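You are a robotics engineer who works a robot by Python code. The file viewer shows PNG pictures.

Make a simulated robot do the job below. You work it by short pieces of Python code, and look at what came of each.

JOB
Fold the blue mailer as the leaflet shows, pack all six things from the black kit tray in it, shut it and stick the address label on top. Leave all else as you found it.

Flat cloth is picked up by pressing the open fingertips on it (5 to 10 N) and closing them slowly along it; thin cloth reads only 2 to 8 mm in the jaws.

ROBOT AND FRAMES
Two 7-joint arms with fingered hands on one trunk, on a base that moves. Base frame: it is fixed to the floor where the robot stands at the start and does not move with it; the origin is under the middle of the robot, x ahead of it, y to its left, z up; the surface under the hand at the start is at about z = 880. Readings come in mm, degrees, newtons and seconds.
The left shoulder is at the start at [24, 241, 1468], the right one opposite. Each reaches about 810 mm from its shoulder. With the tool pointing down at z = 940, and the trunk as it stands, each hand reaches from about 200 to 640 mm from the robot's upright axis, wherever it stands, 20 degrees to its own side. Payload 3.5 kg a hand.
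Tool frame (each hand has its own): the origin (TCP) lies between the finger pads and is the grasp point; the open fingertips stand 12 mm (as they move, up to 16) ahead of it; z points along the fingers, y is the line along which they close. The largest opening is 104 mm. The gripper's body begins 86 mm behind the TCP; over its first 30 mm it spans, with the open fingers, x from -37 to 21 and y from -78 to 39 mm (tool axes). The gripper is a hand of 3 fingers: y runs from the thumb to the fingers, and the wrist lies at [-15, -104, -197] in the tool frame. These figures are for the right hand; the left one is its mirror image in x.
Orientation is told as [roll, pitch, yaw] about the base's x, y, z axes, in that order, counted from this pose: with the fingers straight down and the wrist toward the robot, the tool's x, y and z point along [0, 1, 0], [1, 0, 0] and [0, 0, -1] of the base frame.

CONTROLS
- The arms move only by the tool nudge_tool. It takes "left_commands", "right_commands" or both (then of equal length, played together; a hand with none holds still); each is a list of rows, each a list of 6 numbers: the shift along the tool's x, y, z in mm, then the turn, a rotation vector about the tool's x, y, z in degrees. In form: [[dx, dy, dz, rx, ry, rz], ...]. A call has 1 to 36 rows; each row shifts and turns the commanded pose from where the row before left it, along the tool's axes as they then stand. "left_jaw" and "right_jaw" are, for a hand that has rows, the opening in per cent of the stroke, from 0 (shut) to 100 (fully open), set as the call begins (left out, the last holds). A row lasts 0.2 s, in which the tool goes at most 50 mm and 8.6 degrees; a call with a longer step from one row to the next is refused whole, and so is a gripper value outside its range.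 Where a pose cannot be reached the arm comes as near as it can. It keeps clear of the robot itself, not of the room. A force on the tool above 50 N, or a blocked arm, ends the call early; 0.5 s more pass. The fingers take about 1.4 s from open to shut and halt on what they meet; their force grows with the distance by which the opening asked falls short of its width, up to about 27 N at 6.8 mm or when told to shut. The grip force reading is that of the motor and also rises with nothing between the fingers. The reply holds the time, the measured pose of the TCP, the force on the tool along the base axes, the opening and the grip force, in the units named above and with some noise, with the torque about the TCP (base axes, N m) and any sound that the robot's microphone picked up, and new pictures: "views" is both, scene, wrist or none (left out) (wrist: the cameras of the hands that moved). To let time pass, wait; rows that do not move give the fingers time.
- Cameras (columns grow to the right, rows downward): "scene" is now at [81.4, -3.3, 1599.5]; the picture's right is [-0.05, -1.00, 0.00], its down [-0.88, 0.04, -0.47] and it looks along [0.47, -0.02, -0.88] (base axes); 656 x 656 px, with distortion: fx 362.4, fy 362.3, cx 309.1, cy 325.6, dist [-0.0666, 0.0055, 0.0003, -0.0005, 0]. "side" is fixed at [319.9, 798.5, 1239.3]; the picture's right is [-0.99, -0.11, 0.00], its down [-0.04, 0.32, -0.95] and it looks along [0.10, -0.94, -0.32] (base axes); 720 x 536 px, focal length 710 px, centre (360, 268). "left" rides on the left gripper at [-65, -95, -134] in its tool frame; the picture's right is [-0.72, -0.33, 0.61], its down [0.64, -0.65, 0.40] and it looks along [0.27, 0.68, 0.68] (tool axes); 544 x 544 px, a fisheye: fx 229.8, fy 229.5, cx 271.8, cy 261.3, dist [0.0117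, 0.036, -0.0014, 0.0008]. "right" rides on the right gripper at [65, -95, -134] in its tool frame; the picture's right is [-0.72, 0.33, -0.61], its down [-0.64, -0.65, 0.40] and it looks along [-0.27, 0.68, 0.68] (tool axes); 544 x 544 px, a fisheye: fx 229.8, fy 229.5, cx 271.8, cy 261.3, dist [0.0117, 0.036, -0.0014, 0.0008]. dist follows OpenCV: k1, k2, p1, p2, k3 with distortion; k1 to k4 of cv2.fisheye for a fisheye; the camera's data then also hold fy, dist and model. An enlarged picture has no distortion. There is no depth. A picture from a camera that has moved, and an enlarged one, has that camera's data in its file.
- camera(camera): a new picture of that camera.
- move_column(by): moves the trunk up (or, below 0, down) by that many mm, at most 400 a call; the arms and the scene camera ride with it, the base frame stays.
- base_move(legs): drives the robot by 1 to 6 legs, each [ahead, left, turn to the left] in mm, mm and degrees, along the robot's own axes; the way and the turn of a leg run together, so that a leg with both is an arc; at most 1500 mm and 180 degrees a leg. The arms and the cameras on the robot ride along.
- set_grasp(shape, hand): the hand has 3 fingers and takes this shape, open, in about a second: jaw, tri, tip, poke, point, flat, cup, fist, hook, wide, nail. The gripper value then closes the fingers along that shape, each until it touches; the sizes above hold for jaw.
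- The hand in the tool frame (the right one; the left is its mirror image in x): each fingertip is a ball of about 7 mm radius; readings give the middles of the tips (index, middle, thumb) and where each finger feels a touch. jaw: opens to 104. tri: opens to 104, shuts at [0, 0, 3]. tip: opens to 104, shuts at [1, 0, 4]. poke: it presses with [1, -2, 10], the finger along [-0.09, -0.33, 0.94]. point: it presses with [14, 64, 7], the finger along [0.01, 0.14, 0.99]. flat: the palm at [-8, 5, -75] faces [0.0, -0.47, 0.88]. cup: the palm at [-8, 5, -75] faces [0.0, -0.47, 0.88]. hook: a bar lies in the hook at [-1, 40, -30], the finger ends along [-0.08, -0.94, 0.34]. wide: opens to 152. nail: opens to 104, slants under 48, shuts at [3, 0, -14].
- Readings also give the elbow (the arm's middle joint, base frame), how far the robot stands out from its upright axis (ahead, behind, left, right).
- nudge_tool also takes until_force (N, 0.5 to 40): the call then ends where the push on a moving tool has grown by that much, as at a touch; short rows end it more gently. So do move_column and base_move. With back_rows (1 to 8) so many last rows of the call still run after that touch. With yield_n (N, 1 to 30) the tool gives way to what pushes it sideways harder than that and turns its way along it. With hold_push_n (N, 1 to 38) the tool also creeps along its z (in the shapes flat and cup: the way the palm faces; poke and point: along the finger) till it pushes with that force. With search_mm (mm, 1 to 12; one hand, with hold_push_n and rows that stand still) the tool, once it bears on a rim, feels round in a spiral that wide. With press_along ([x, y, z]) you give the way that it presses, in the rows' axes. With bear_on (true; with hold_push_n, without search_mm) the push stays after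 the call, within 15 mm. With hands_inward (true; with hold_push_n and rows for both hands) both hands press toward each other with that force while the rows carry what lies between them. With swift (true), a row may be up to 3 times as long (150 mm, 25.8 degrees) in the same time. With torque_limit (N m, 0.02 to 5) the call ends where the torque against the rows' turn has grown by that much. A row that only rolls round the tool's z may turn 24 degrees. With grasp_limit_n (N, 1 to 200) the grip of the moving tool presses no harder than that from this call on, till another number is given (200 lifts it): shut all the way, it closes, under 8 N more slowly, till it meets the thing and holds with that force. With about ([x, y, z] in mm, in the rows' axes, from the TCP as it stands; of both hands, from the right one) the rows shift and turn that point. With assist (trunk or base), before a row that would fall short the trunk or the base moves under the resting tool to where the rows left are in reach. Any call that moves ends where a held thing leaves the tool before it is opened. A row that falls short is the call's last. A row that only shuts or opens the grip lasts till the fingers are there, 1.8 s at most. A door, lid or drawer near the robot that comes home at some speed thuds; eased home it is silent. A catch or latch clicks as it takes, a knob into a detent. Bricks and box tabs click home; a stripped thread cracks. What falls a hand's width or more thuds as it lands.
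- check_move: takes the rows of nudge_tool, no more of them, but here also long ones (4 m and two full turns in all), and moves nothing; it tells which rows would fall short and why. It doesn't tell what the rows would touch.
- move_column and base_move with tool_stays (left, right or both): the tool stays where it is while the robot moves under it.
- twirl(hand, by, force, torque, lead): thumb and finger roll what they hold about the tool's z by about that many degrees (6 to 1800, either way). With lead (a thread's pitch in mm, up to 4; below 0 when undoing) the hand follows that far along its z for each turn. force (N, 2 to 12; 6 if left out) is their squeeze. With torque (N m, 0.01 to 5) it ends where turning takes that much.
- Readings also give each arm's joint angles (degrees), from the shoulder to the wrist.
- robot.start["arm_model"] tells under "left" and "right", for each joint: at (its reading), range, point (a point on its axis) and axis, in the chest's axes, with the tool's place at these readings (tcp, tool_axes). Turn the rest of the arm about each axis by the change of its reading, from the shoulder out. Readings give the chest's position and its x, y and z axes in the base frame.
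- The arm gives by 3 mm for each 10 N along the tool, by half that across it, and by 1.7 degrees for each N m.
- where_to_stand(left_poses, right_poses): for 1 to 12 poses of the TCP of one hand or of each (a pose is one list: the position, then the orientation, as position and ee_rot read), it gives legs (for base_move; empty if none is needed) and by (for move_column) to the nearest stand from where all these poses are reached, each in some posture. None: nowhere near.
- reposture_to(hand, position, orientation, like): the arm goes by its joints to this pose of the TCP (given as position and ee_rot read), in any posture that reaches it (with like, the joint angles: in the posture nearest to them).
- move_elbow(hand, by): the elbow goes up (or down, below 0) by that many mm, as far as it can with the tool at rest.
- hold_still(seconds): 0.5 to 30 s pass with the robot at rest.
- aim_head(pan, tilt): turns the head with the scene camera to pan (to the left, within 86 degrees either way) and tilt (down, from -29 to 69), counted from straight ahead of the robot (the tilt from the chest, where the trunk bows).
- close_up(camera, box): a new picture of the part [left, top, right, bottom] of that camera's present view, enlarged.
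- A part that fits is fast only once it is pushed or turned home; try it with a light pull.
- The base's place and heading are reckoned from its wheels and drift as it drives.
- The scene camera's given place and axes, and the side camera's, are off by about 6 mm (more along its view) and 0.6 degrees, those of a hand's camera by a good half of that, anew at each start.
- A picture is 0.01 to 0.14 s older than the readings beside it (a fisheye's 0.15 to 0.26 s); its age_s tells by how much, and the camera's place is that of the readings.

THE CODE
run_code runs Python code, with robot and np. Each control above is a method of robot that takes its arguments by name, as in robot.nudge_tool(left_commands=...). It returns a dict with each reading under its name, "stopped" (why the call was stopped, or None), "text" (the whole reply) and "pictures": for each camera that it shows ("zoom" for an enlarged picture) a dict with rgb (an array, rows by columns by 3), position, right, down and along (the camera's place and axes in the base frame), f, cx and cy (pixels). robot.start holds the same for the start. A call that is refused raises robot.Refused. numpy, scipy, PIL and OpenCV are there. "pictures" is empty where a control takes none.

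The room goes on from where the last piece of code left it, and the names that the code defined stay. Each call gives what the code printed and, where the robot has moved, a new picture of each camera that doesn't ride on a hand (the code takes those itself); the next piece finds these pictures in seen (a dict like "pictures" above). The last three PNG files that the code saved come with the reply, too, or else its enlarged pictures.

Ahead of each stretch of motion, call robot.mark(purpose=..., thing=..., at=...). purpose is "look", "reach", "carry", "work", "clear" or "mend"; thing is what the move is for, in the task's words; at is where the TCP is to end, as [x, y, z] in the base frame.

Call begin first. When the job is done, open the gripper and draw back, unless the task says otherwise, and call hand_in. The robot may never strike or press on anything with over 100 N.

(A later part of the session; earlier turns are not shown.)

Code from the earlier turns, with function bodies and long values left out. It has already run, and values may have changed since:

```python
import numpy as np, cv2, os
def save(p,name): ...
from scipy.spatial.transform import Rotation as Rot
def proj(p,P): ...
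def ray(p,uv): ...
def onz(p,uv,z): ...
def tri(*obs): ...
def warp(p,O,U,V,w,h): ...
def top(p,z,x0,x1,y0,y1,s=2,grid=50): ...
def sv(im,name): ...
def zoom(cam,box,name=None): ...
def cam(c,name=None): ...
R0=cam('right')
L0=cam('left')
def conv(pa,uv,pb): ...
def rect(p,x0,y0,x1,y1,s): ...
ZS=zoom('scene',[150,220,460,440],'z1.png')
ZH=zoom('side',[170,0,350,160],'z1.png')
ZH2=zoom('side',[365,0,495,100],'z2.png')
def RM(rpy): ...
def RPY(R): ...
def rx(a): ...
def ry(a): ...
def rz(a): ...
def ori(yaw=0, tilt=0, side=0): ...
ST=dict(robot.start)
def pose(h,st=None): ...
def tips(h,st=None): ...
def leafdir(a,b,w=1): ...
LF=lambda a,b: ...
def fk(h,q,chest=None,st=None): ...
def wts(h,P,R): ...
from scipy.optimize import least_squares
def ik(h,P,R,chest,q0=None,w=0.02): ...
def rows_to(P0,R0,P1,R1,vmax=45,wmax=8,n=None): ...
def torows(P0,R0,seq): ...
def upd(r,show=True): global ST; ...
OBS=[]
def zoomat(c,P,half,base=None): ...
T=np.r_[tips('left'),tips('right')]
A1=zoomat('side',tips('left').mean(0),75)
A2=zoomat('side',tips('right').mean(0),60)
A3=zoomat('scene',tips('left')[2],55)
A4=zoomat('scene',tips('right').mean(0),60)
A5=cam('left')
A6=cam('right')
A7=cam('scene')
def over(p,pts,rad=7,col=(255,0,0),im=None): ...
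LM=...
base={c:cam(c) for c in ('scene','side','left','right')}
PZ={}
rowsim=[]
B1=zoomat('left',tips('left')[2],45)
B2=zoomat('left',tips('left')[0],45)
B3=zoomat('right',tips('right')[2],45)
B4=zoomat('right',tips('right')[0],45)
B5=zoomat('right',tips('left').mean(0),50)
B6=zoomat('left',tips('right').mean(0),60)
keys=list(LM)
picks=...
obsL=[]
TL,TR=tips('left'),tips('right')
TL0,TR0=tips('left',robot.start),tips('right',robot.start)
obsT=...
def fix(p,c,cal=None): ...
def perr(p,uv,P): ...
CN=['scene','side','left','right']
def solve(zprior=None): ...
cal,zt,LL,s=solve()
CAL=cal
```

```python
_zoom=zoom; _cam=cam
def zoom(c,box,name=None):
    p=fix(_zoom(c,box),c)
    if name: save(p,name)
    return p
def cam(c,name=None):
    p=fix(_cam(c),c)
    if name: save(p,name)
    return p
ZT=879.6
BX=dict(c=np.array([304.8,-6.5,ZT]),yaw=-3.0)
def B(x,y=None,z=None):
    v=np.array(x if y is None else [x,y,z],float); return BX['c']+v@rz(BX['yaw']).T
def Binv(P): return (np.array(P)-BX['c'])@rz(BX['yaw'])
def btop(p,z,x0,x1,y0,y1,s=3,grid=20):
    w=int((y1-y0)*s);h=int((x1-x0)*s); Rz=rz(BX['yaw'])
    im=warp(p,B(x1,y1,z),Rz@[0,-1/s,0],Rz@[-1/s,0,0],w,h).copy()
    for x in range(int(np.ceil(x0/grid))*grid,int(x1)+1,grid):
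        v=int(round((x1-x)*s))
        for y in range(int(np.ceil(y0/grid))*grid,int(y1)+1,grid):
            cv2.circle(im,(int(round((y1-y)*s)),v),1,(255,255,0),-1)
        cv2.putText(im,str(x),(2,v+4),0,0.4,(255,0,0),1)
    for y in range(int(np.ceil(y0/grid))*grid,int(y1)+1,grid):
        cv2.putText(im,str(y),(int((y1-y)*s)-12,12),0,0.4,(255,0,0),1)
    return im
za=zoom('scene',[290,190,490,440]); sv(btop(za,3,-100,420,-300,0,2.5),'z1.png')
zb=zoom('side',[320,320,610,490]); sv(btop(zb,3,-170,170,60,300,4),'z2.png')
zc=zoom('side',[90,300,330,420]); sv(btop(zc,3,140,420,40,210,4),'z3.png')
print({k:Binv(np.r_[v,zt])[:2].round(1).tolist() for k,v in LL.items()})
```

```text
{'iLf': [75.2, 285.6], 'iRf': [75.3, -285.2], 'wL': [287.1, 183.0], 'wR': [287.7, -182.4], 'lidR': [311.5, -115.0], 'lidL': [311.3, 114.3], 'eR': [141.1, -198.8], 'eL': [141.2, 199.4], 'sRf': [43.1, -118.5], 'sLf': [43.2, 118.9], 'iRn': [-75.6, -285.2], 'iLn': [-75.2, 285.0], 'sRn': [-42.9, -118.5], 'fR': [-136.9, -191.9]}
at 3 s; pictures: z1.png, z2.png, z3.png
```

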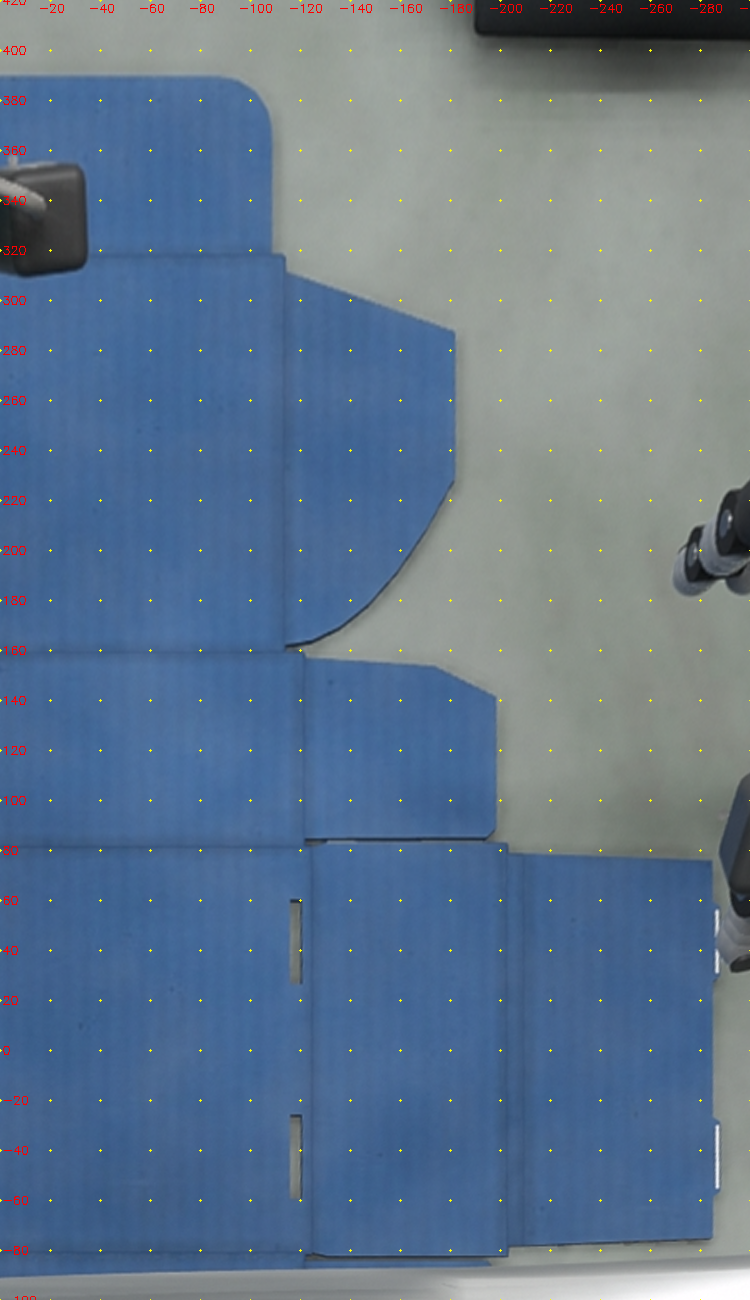

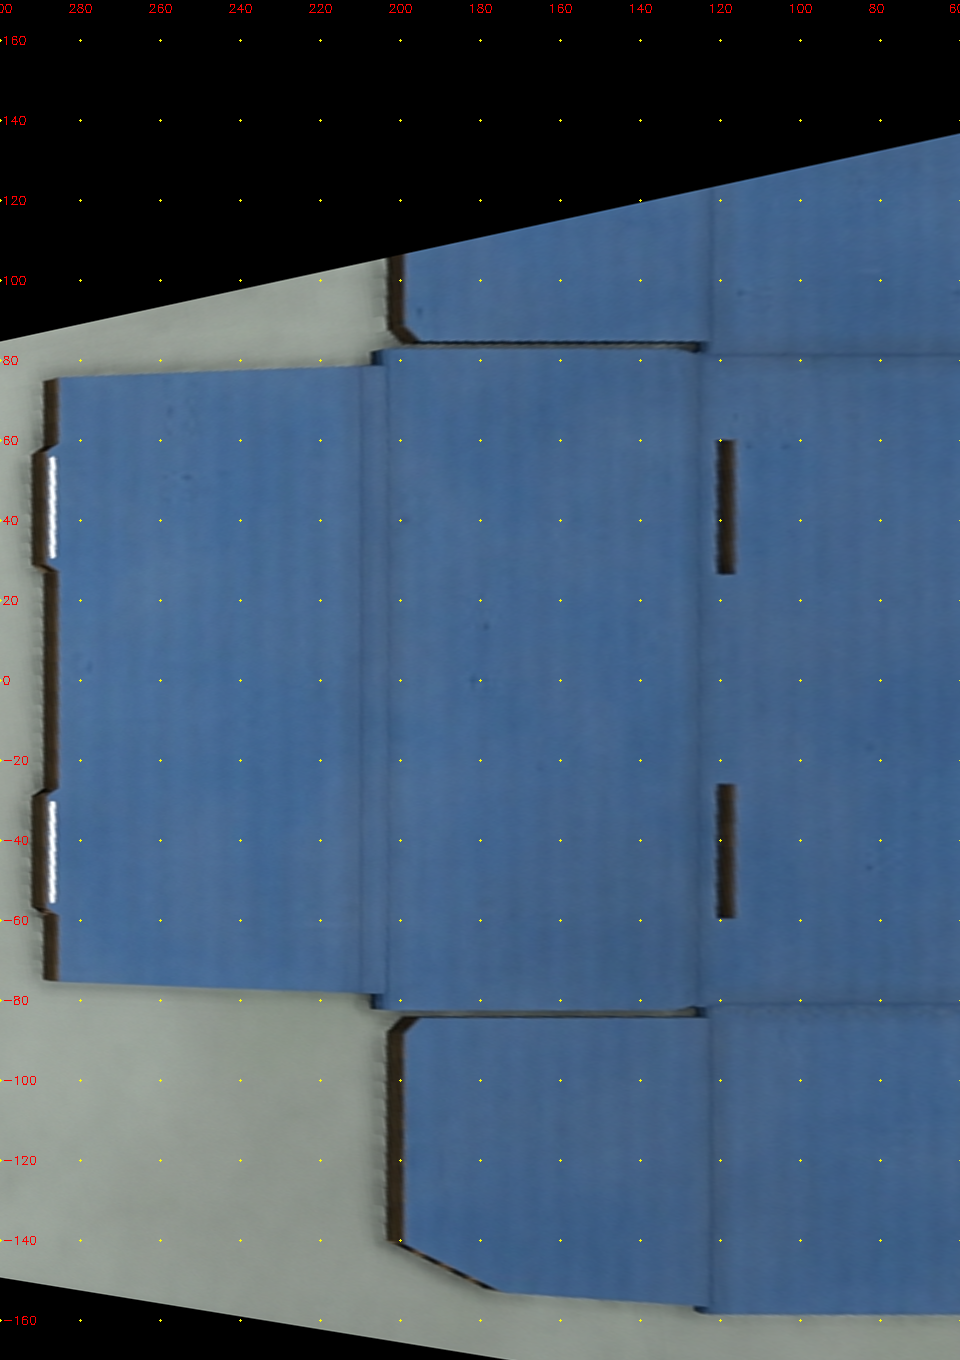

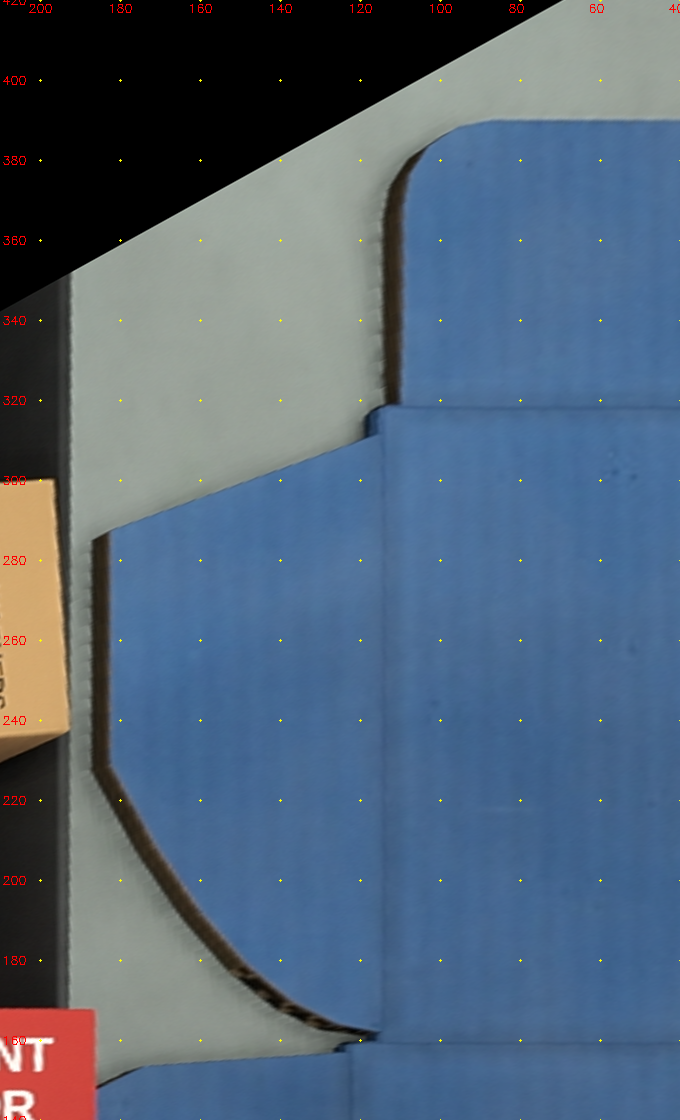

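```python
from scipy.interpolate import CubicSpline, PchipInterpolator
def path(h,wps,vmax=40,wmax=7.5,st=None,smooth=True,start=None,n=None):
    P0,R0=start or pose(h,st); Ps=[P0]+[np.array(w[0],float) for w in wps]; Rs=[R0]+[w[1] for w in wps]
    seg=[max(np.linalg.norm(Ps[i+1]-Ps[i])/vmax,np.degrees(Rot.from_matrix(Rs[i].T@Rs[i+1]).magnitude())/wmax,1e-3) for i in range(len(wps))]
    t=np.r_[0,np.cumsum(seg)]
    from scipy.spatial.transform import Slerp
    sl=Slerp(t,Rot.from_matrix(np.array(Rs)))
    if smooth and len(wps)>1: f=PchipInterpolator(t,np.array(Ps))
    else: f=lambda u: np.array([np.interp(u,t,np.array(Ps)[:,k]) for k in range(3)])
    N=n or max(1,int(np.ceil(t[-1]*(1.15 if smooth and len(wps)>1 else 1)-1e-6)))
    return [(np.array(f(min(u,t[-1]))),sl(min(u,t[-1])).as_matrix()) for u in np.linspace(0,t[-1],N+1)[1:]]
def mk(L=None,R=None,**kw):
    n=max(len(path(h,w,**kw)) for h,w in (('left',L),('right',R)) if w is not None); out={}
    for h,w in (('left',L),('right',R)):
        if w is not None: out[h+'_commands']=torows(*pose(h),path(h,w,n=n,**kw))
    return out
def chk(L=None,R=None,**kw):
    c=mk(L,R,**kw); print(len(list(c.values())[0]),'rows;',robot.check_move(**c)['text'])
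def go(L=None,R=None,vmax=40,wmax=7.5,smooth=True,still=0,show=True,**kw):
    c=mk(L,R,vmax=vmax,wmax=wmax,smooth=smooth)
    for k in c: c[k]+=[[0.]*6]*still
    r=upd(robot.nudge_tool(**c,**kw),show)
    ex=[l for l in r['text'].split('\n') if not any(l.startswith(s) for s in ('time','left_','right_','trunk','robot x','stands','chest','head'))]
    ex+=[l for l in r['text'].split('\n') if 'touch' in l and l not in ex]
    if ex and show: print('  ',ex)
    return r
chk(L=[((598,112,912),ori(10,-6))],R=[((275,-130,960),ori(35,5)),(B(-55,-70,25),ori(60,5))])
chk(R=[((275,-130,960),ori(35,5)),(B(-55,-70,11),ori(75,10))])
```

```text
10 rows; right hand would fall short: row 1, 2 (row 1: joint 4 at its end (1 is at the shoulder); short by 18.0 mm and 4.0 degrees; another posture of the arm reaches the last pose; with assist the robot looks for a place from which the rows are in reach)
left fingertips at the last pose, as now bent (base frame): [[656.0, 122.0, 903.0], [599.0, 122.0, 958.0], [540.0, 102.0, 916.0]]
right fingertips at the last pose, as now bent (base frame): [[269.0, -22.0, 906.0], [285.0, -29.0, 905.0], [216.0, -126.0, 897.0]]
12 rows; right hand would fall short: row 1, 2 (row 1: joint 4 at its end (1 is at the shoulder); short by 20.0 mm and 4.0 degrees; another posture of the arm reaches the last pose; with assist the robot looks for a place from which the rows are in reach)
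right fingertips at the last pose, as now bent (base frame): [[255.0, -17.0, 897.0], [271.0, -21.0, 896.0], [230.0, -131.0, 878.0]]
at 3 s; pictures: scene, side
```

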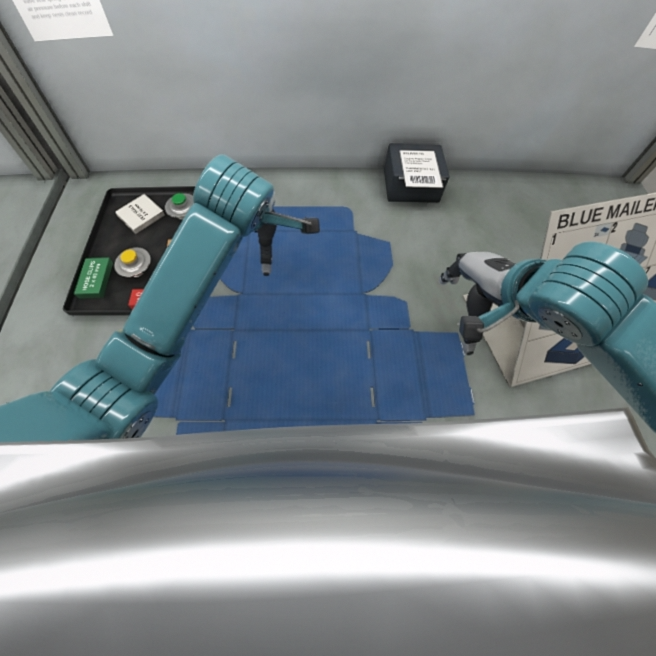

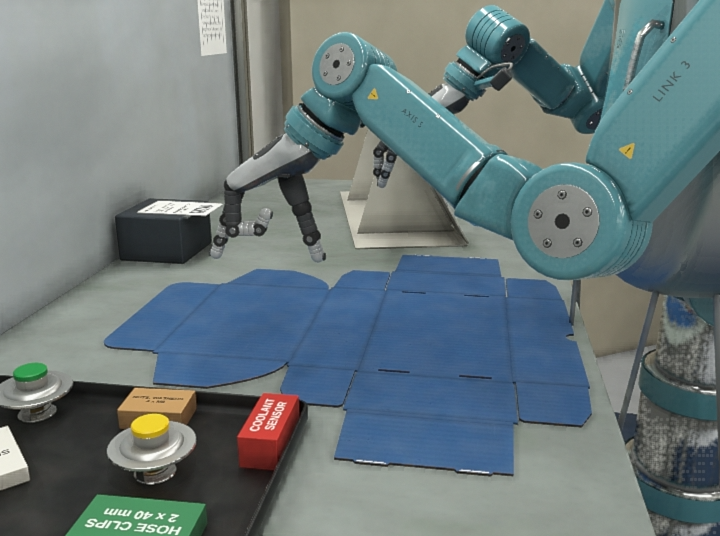

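```python
Lw=[((598,112,912),ori(10,-6))]; Rw=[((325,-160,965),ori(20,3)),(B(-52,-70,25),ori(65,5))]
c=mk(Lw,Rw); t=robot.check_move(**c)['text']; print(t)
if 'short' not in t:
    robot.mark(purpose='reach',thing='blue mailer: floor panel (right hand) and lid wing edge (left hand)',at=[598,112,912])
    r=go(Lw,Rw,left_jaw=40,right_jaw=15); print(r['left_fingertips'],r['right_fingertips'],r['left_joint angles'],r['right_joint angles'])
    z=zoomat('side',tips('left')[[0,2]].mean(0),60); sv(over(z,tips('left')),'z1.png')
```

```text
every row is in reach
left fingertips at the last pose, as now bent (base frame): [[656.0, 122.0, 903.0], [599.0, 122.0, 958.0], [540.0, 102.0, 915.0]]
right fingertips at the last pose, as now bent (base frame): [[268.0, -20.0, 905.0], [284.0, -26.0, 904.0], [224.0, -128.0, 897.0]]
t 5.7 stopped: None
  L [600.1 111.1 911.2] [-0.3  6.2  9.7] F [ 1.1 -0.2  0. ] w 41.4 g 0.0 elb [ 262.  228. 1136.]
  R [247.8 -75.8 903.5] [ 0.3 -4.7 65. ] F [0.6 0.2 0.3] w 14.5 g 0.1 elb [  79. -440. 1112.]
   ["left joints allow a turn about the tool's z of: [60.0, -30.0]", "right joints allow a turn about the tool's z of: [50.0, -220.0]"]
[[-1.5, 28.3, -13.5], [9.5, -4.2, -46.7], [-0.8, -27.4, -15.3]] [[6.2, 15.0, 4.2], [-12.1, 15.1, 3.5], [0.0, -15.8, 3.7]] [46.2, 1.1, -34.8, 54.7, 4.7, -67.6, 40.5] [9.6, 45.2, -57.1, 128.2, 29.4, -49.4, -0.3]
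at 6 s; pictures: scene, side, z1.png
```

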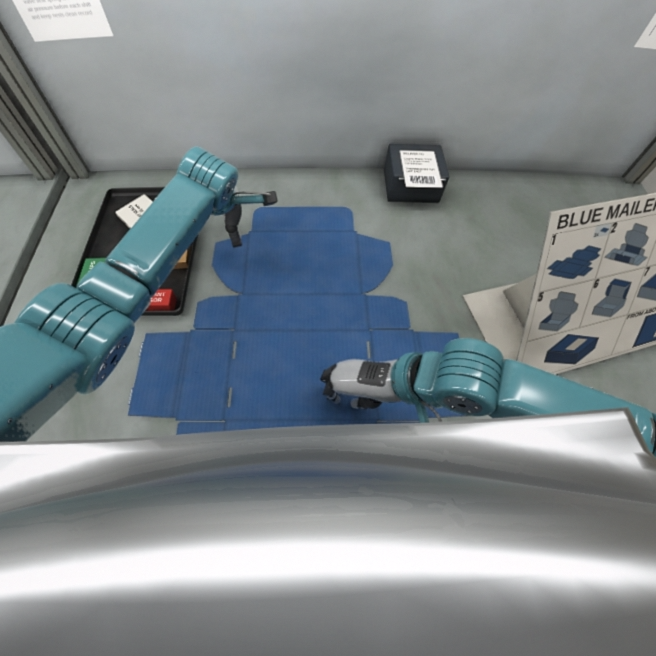

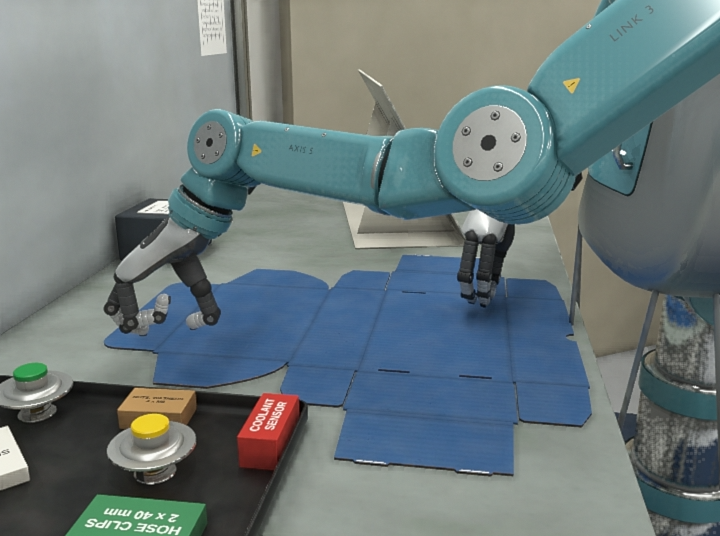

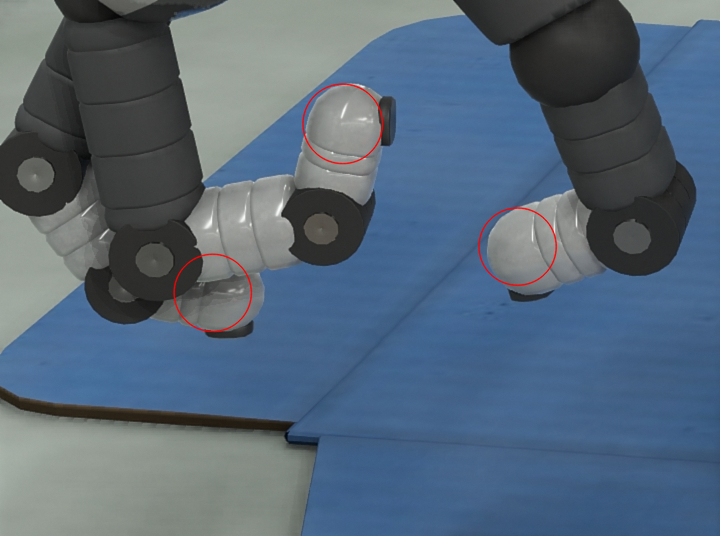

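```python
def tcp_for(h,i,P,R,loc=None):
    return np.array(P,float)-R@np.array(ST[h+'_fingertips'][i] if loc is None else loc)
RL=ori(12,-5)
robot.mark(purpose='reach',thing='blue mailer: floor panel (right hand) and lid wing edge (left hand)',at=list(map(float,tcp_for('left',0,B(316.8,135,8),RL))))
r=go([(tcp_for('left',0,B(316.8,135,11.5),RL),RL)],[(B(-52,-70,16),ori(65,1))],vmax=10)
robot.mark(purpose='work',thing='hold the blue mailer floor panel down',at=list(map(float,B(-52,-70,13))))
r=upd(robot.nudge_tool(right_commands=[[0.]*6]*3,hold_push_n=12,bear_on=True)); print(r['text'][-400:])
print(Binv(tips('left')),Binv(tips('right')))
robot.mark(purpose='reach',thing='blue mailer lid wing edge',at=list(map(float,tcp_for('left',0,B(316.8,135,8),RL))))
p,R=pose('left')
r=go([(p+[0,0,-8],R)],vmax=1.0,until_force=2.0)
print(Binv(tips('left')),r['left_fingertips'])
z=zoomat('side',tips('left')[0],40); sv(over(z,tips('left')),'z1.png')
```

```text
t 7.0 stopped: None
  L [598.5 110.7 879.1] [ 0.3  4.8 12.4] F [ 0.4  0.  -0.4] w 41.4 g 0.0 elb [ 261.  217. 1133.]
  R [250.1 -72.7 896.4] [-0.2 -0.9 65. ] F [-0.3  1.3 -0.4] w 14.5 g 0.0 elb [  86. -425. 1101.]
   ["left joints allow a turn about the tool's z of: [60.0, -30.0]", "right joints allow a turn about the tool's z of: [50.0, -230.0]"]
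t 7.8 stopped: None
  L [598.3 109.7 880.3] [ 0.2  4.8 12.4] F [ 0.3 -0.5  0.4] w 41.4 g 0.1 elb [ 261.  217. 1133.]
  R [250.9 -73.1 894.8] [-0.2 -0.7 65. ] F [-1.  -0.2 10.5] w 15.6 g 0.0 elb [  86. -423. 1101.]
, -58.3, 126.6, 28.3, -55.4, 0.2]
right_elbow: [86.5, -423.0, 1100.7]
right joints allow a turn about the tool's z of: [50.0, -230.0]
trunk travel left (down, up): [-432.0, 322.0]
robot x, y, heading: [-2.0, 0.5, -0.0]
stands out: [669.0, 240.0, 303.0, 496.0]
chest position: [16.5, -0.2, 1338.5]
chest axes: [[0.999, 0.0, -0.0458], [0.0, 1.0, 0.0], [0.0458, 0.0, 0.999]]
head pan, tilt: [-2.8, 62.2]
[[315.7 137.7  11.8]
 [284.3 140.3  47.6]
 [262.2 123.7  18.2]] [[-50.4 -53.1  11.2]
 [-33.4 -59.8  11.9]
 [-56.2 -83.9  11.3]]
t 9.9 stopped: stopped in row 8 (left hand): the force on the tool changed by as much as was asked; the commanded pose now lies on the row's line, as far along as the tool got
  L [597.5 110.2 875.5] [ 0.2  4.7 12.4] F [0.6 0.7 1.1] w 41.7 g 0.2 elb [ 259.  218. 1131.]
  R [250.6 -73.4 894.9] [-0.2 -0.7 65. ] F [-1.8 -1.7 13.2] w 14.9 g 0.1 elb [  86. -423. 1101.]
   ["left joints allow a turn about the tool's z of: [50.0, -20.0]", "stopped in row 8 (left hand): the force on the tool changed by as much as was asked; the commanded pose now lies on the row's line, as far along as the tool got", 'left_touch: [[-5.0, 25.3, -5.5], -, -]', 'right_touch: [-, -, [2.6, -19.7, 12.3]]']
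[[314.9 138.2   7. ]
 [283.4 140.8  42.8]
 [261.3 124.1  13.4]] [[-1.5, 28.3, -13.5], [9.5, -4.2, -46.7], [-0.8, -27.4, -15.3]]
at 10 s; pictures: scene, side, z1.png
```

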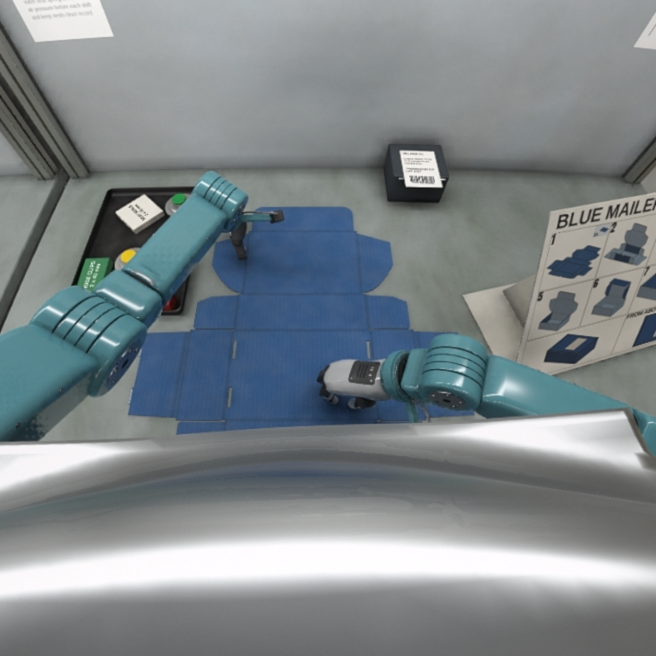

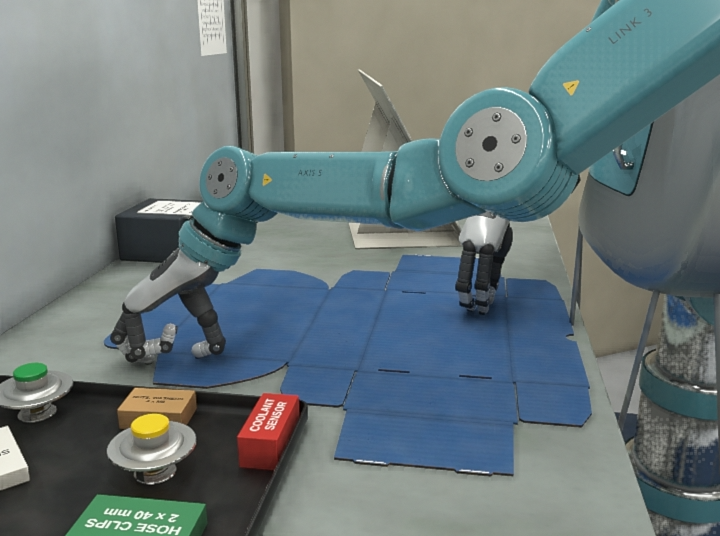

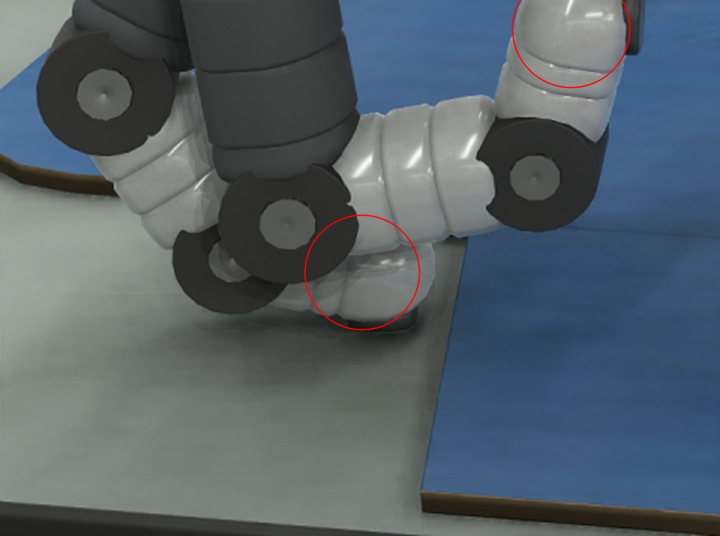

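```python
robot.mark(purpose='work',thing='slide the nail under the blue mailer lid wing',at=list(map(float,pose('left')[0]+[-12,-3,0])))
p,R=pose('left'); dv=np.array([-np.cos(np.radians(15)),-np.sin(np.radians(15)),0])
r=go([(p+dv*13+[0,0,-0.6],R)],vmax=2.0,until_force=7.0)
print(Binv(tips('left')),r['left_fingertips'])
z=zoomat('side',tips('left')[0],40); sv(over(z,tips('left')),'z1.png')
```

```text
t 12.0 stopped: stopped in row 7 (left hand): the force on the tool changed by as much as was asked; the commanded pose now lies on the row's line, as far along as the tool got
  L [592.  108.3 876.8] [ 0.3  4.3 12.5] F [6.3 2.2 0.8] w 42.6 g 0.1 elb [ 251.  220. 1127.]
  R [251.  -73.4 895. ] [-0.2 -0.6 65. ] F [-1.7 -1.7 12.9] w 14.5 g 0.0 elb [  86. -423. 1101.]
   ["left joints allow a turn about the tool's z of: [60.0, -30.0]", "stopped in row 7 (left hand): the force on the tool changed by as much as was asked; the commanded pose now lies on the row's line, as far along as the tool got", 'left_touch: [[2.1, 25.0, -8.0], -, -]', 'right_touch: [-, -, [4.2, -18.6, 11.9]]']
[[310.6 135.9   8.9]
 [277.7 138.4  44.1]
 [254.2 121.3  14.4]] [[-1.9, 29.4, -14.0], [9.5, -4.2, -46.7], [-0.9, -29.1, -15.1]]
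at 12 s; pictures: scene, side, z1.png
```

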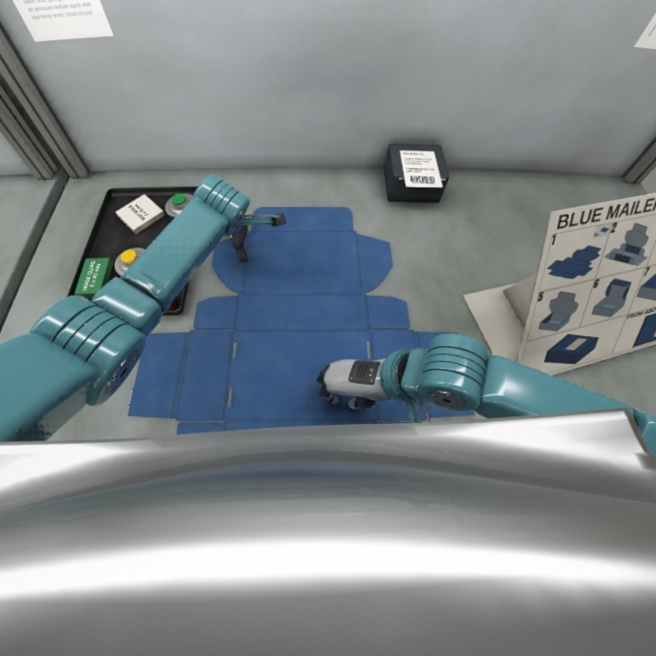

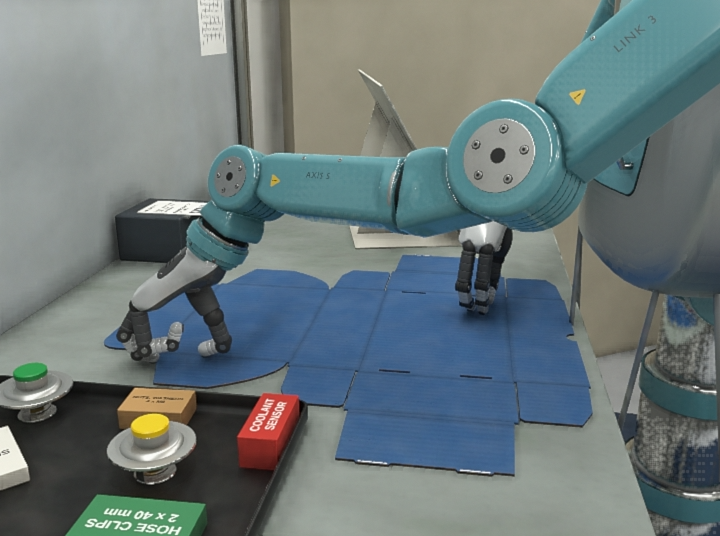

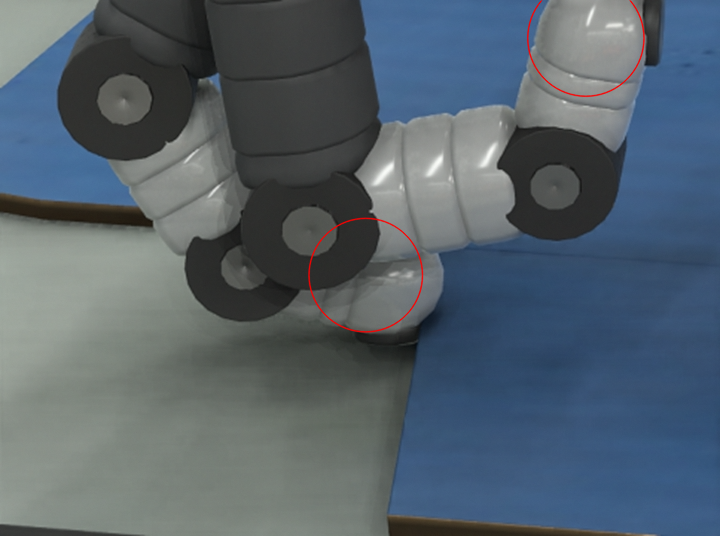

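```python
z=zoomat('left',tips('left')[0],40); sv(cv2.resize(z['rgb'],None,fx=1.6,fy=1.6,interpolation=cv2.INTER_CUBIC),'z1.png')
for i in range(3):
    r=robot.camera(camera='left'); print([ (k,r[k]) for k in r if k in('left_position','left_touch','left_contact_force','left_fingertips')])
```

```text
[]
[]
[]
at 12 s; pictures: z1.png
```

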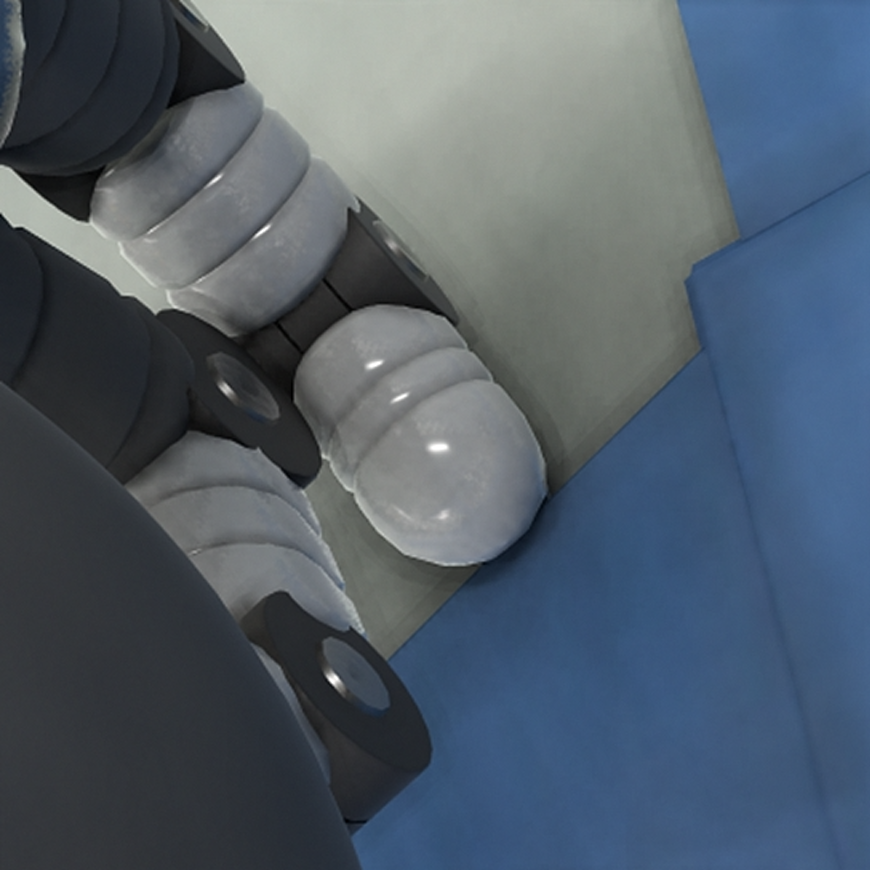

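```python
p,R=pose('left')
robot.mark(purpose='work',thing='lift the blue mailer lid and back wall',at=list(map(float,p+[-1,0,10])))
r=go([(p+dv*1.0+[0,0,10],R)],vmax=2.5)
print(Binv(tips('left')),r['left_fingertips'])
z=zoomat('side',tips('left')[0],60); sv(over(z,tips('left')),'z1.png')
```

```text
t 13.5 stopped: None
  L [591.  108.8 884.7] [ 0.4  4.8 12.8] F [ 5.3  2.2 -0.2] w 41.5 g 0.0 elb [ 252.  223. 1123.]
  R [250.7 -72.8 894.7] [-0.1 -0.6 65. ] F [-2.4 -3.3 12.4] w 15.9 g 0.0 elb [  86. -423. 1101.]
   ["left joints allow a turn about the tool's z of: [60.0, -30.0]", 'left_touch: [[1.1, 24.5, -6.9], -, -]', 'right_touch: [[9.9, 16.8, 12.0], -, [3.8, -19.1, 12.1]]']
[[307.2 136.6  16.3]
 [277.  138.9  52.1]
 [253.4 121.6  22.6]] [[-1.1, 27.1, -13.5], [9.5, -4.2, -46.7], [-0.9, -29.1, -15.1]]
at 14 s; pictures: scene, side, z1.png
```

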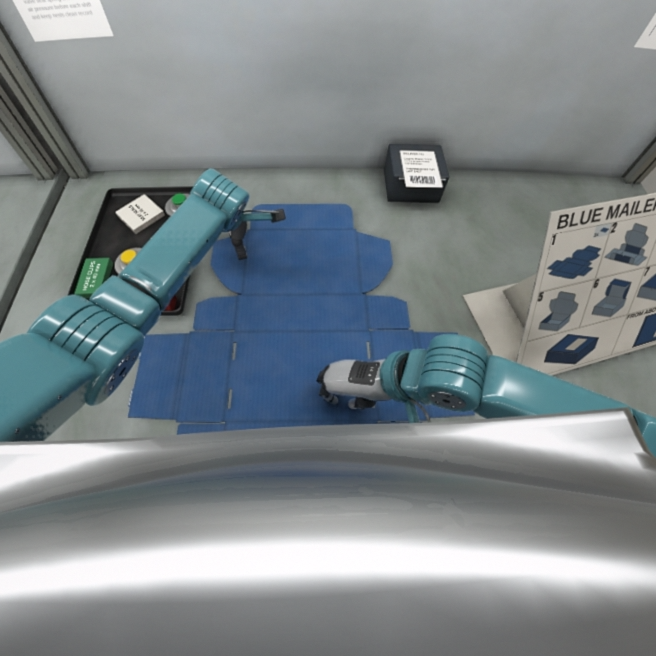

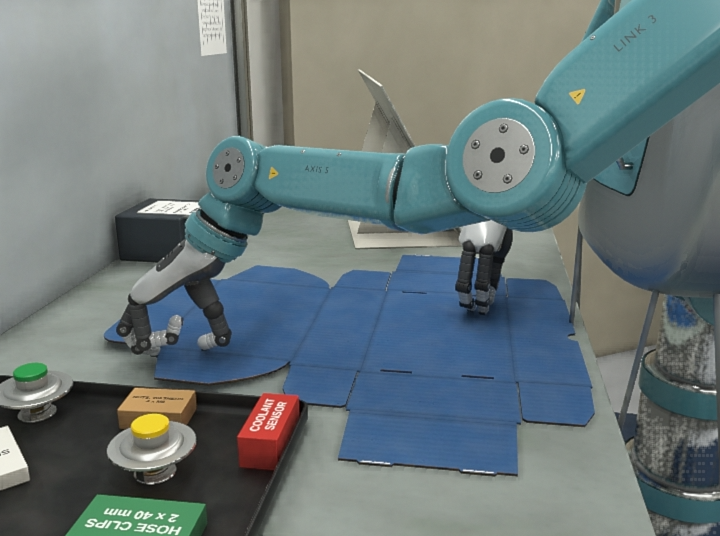

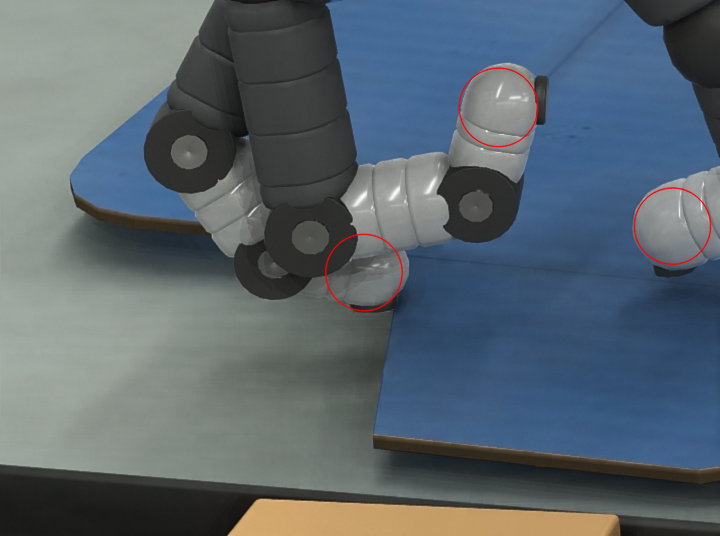

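```python
TH=2.8
def mir(pl): return [(x,-y) for x,y in pl]
wingL=[(162,114.3),(311.5,114.3),(287.3,182.6),(229,182.6),(200,166.5),(177,146),(166,130)]
earBL=[(84.5,122),(157,122),(153,175),(141.2,199),(88,199),(84.5,195.5)]
earFL=[(-84.3,122),(-156,122),(-152,175),(-140,199),(-88,199),(-84.3,195.5)]
inL=[(79,209.7),(75.4,285.3),(59,285.3),(57,288.3),(29,288.3),(27,285.3),(-27,285.3),(-29,288.3),(-57,288.3),(-59,285.3),(-75.4,285.3),(-79,209.7)]
PAN={'floor':(None,None,None,[(81.3,125),(-81.3,125),(-81.3,-125),(81.3,-125)]),
'back':('floor',(81.3,0),(0,-1),[(81.3,122),(159.3,122),(159.3,-122),(81.3,-122)]),
'front':('floor',(-81.3,0),(0,1),[(-81.3,122),(-158.3,122),(-158.3,-122),(-81.3,-122)]),
'lid':('back',(159.3,0),(0,-1),[(159.3,114.3),(318.3,114.3),(318.3,-114.3),(159.3,-114.3)]),
'tuck':('lid',(318.3,0),(0,-1),[(318.3,109),(368,109),(383,103),(390,88),(390,-88),(383,-103),(368,-109),(318.3,-109)])}
for s,sg in (('L',1),('R',-1)):
    m=(lambda p:p) if sg>0 else mir
    PAN['wing'+s]=('lid',(0,114.3*sg),(sg,0),m(wingL)); PAN['eb'+s]=('back',(0,122*sg),(sg,0),m(earBL)); PAN['ef'+s]=('front',(0,122*sg),(sg,0),m(earFL))
    PAN['out'+s]=('floor',(0,125*sg),(sg,0),m([(82.7,125),(82.7,203.3),(-82.7,203.3),(-82.7,125)]))
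    PAN['st'+s]=('out'+s,(0,203.3*sg),(sg,0),m([(79,203.3),(79,209.7),(-79,209.7),(-79,203.3)]))
    PAN['in'+s]=('st'+s,(0,209.7*sg),(sg,0),m(inL))
ANG={k:0. for k in PAN}
def PT(name,pts,ang=None,box=True,bx=None):
    """flat coordinates (x,y,z; z=0 underside, TH top) of a panel -> base frame"""
    ang={**ANG,**(ang or {})}; P=np.atleast_2d(np.array(pts,float))
    while PAN[name][0] is not None:
        par,o,a,_=PAN[name]; o=np.r_[o,TH/2]; P=(P-o)@Rot.from_rotvec(np.r_[a,0]*np.radians(ang[name])).as_matrix().T+o; name=par
    bx=bx or BX
    P=bx['c']+P@rz(bx['yaw']).T if box else P
    return P[0] if np.ndim(pts)==1 else P
def wire(p,ang=None,z=TH,names=None,col=(255,255,0),im=None):
    im=p['rgb'].copy() if im is None else im
    for k in names or PAN:
        pl=np.array(PAN[k][3],float); pl=np.r_[pl,pl[:1]]
        pl=np.concatenate([np.linspace(pl[i],pl[i+1],6) for i in range(len(pl)-1)])
        P=PT(k,np.c_[pl,np.full(len(pl),z)],ang)
        if p.get('model')!='fisheye' and ((P-p['position'])@p['along']).min()<20: continue
        cv2.polylines(im,[np.round(np.clip(proj(p,P),-9e3,9e3)*8).astype(np.int32)],False,col,1,cv2.LINE_AA,3)
    return im
def fit(obs,free=(),pose_free=False,apply=True):
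    """obs: (picture,uv,panel,flat point)"""
    def un(x):
        a=dict(zip(free,x[:len(free)])); b=dict(c=BX['c']+np.r_[x[-3:-1],0],yaw=BX['yaw']+x[-1]) if pose_free else BX
        return a,b
    def f(x):
        a,b=un(x); return np.concatenate([perr(p,uv,PT(k,q,a,bx=b)) for p,uv,k,q in obs])
    s=least_squares(f,[ANG[k] for k in free]+([0,0,0] if pose_free else [])); a,b=un(s.x)
    print({k:round(float(v),1) for k,v in a.items()},b['c'],round(b['yaw'],2),'res',np.linalg.norm(s.fun.reshape(-1,3),axis=1))
    if apply: ANG.update(a); BX.update(b)
    return a,b
za=zoom('side',[320,240,610,490]); sv(wire(za),'z1.png')
zb=zoom('scene',[120,190,490,450]); sv(wire(zb),'z2.png')
```

```text
at 14 s; pictures: z1.png, z2.png
```

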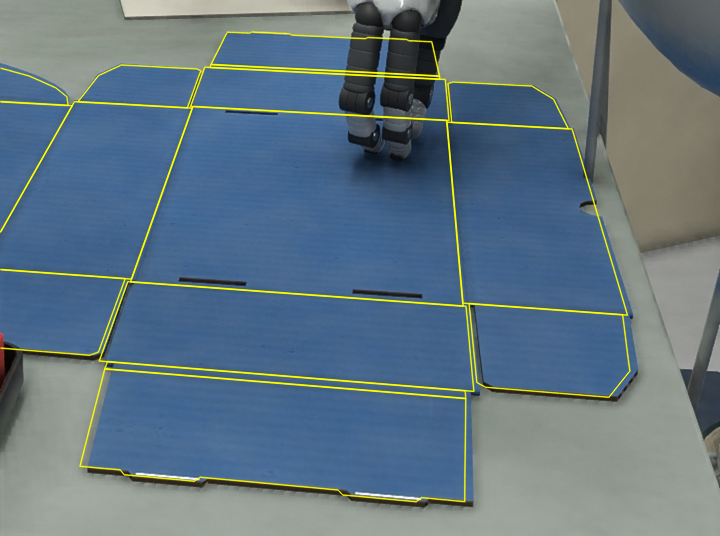

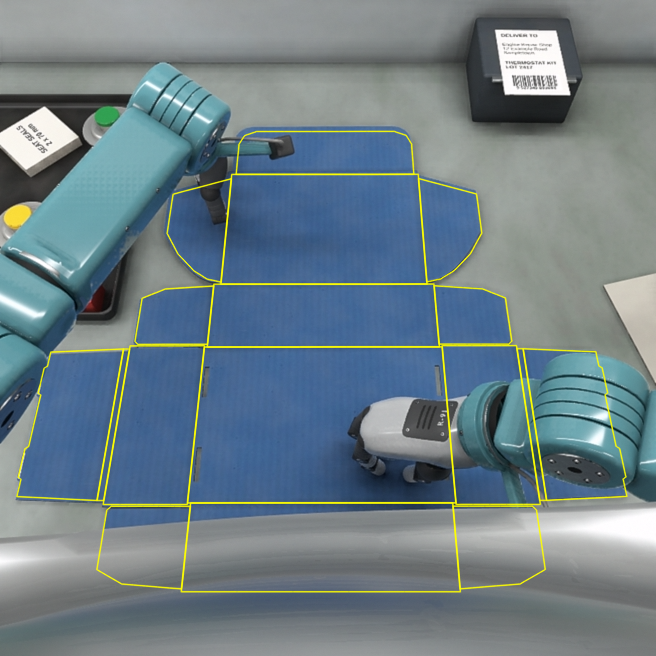

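```python
fit([(za,(88,467.5),'inL',(75.4,285.3,TH)),(za,(473,501),'inL',(-75.4,285.3,TH)),(za,(225.5,32),'inR',(75.4,-285.3,TH)),(za,(181,278),'floor',(60,116,TH))],pose_free=True)
def ptool(h,loc):
    p,R=pose(h); return p+R@np.array(loc,float)
loc=np.array([0.5,24,-7.3]); pc=Binv(ptool('left',loc)); rad=np.hypot(pc[0]-81.3,pc[2]-1.4); a0=np.degrees(np.arctan2(pc[2]-1.4,pc[0]-81.3)); print(pc,rad,a0)
p,R=pose('left')
def backarc(a,r,y): return B(81.3+r*np.cos(np.radians(a)),y,1.4+r*np.sin(np.radians(a)))
wp=[(backarc(a,rad-(a-a0)*0.01,pc[1])-R@loc,R) for a in np.linspace(a0,30,12)[1:]]
chk(wp,vmax=12)
robot.mark(purpose='work',thing='fold up the blue mailer back wall',at=list(map(float,wp[-1][0])))
r=go(wp,vmax=12)
pc=Binv(ptool('left',loc)); print(pc,np.hypot(pc[0]-81.3,pc[2]-1.4))
z=zoom('side',[60,60,560,430]); sv(wire(z,{'back':30}),'z1.png')
```

```text
{} [303.3  -6.2 879.6] -2.56 res [0.2 0.4 0.2 0.9]
[305.8 134.7  10.4] 224.72403115979782 2.2874592883071685
11 rows; every row is in reach
left fingertips at the last pose, as now bent (base frame): [[587.0, 113.0, 1000.0], [557.0, 117.0, 1036.0], [533.0, 101.0, 1006.0]]
t 16.9 stopped: None
  L [559.5 109.1 987.7] [ 0.5  4.7 12.4] F [ 0.1 -0.9  0.2] w 41.1 g 0.0 elb [ 248.  257. 1120.]
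  R [250.4 -73.2 894.6] [-0.1 -0.7 65. ] F [-2.9 -2.8 11.9] w 16.4 g 0.1 elb [  86. -423. 1101.]
   ["left joints allow a turn about the tool's z of: [100.0, -70.0]", 'right_touch: [[9.6, 16.3, 12.2], -, [4.5, -19.1, 12.4]]']
[274.4 133.4 113.4] 223.24096708915133
at 17 s; pictures: scene, side, z1.png
```

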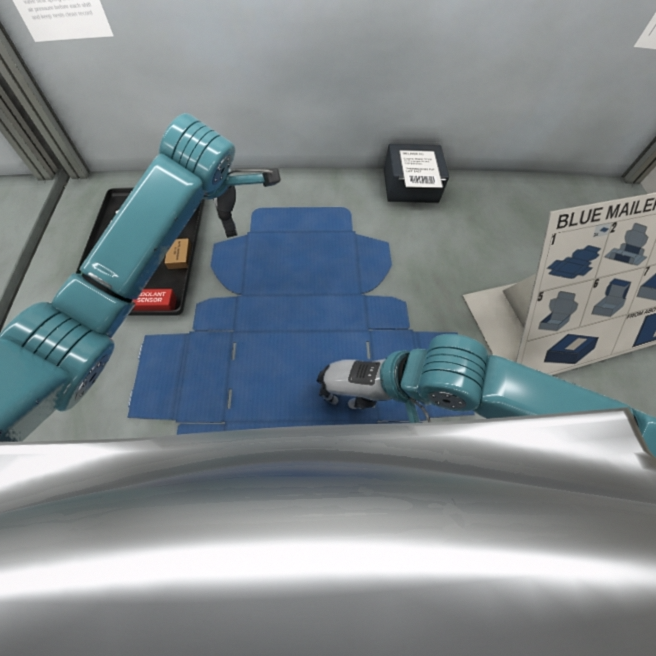

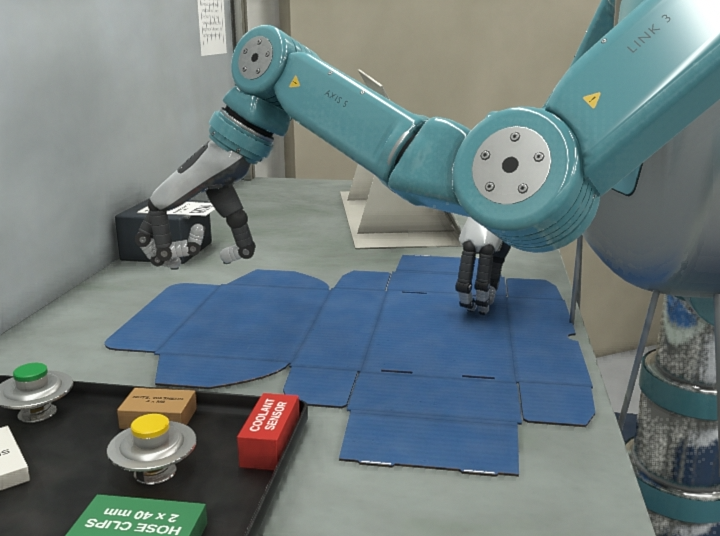

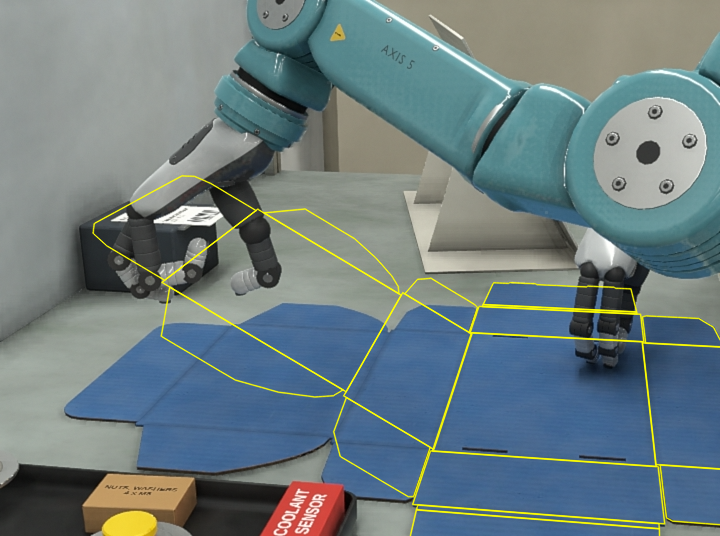

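```python
za=zoom('side',[320,240,610,490]); sv(wire(za),'z1.png')
zb=zoom('side',[480,170,720,536]); sv(btop(zb,0,-260,-60,-400,400,1.6),'z2.png')
zc=cam('right'); sv(btop(zc,0,-260,40,-400,400,1.6),'z3.png')
```

```text
at 17 s; pictures: z1.png, z2.png, z3.png
```

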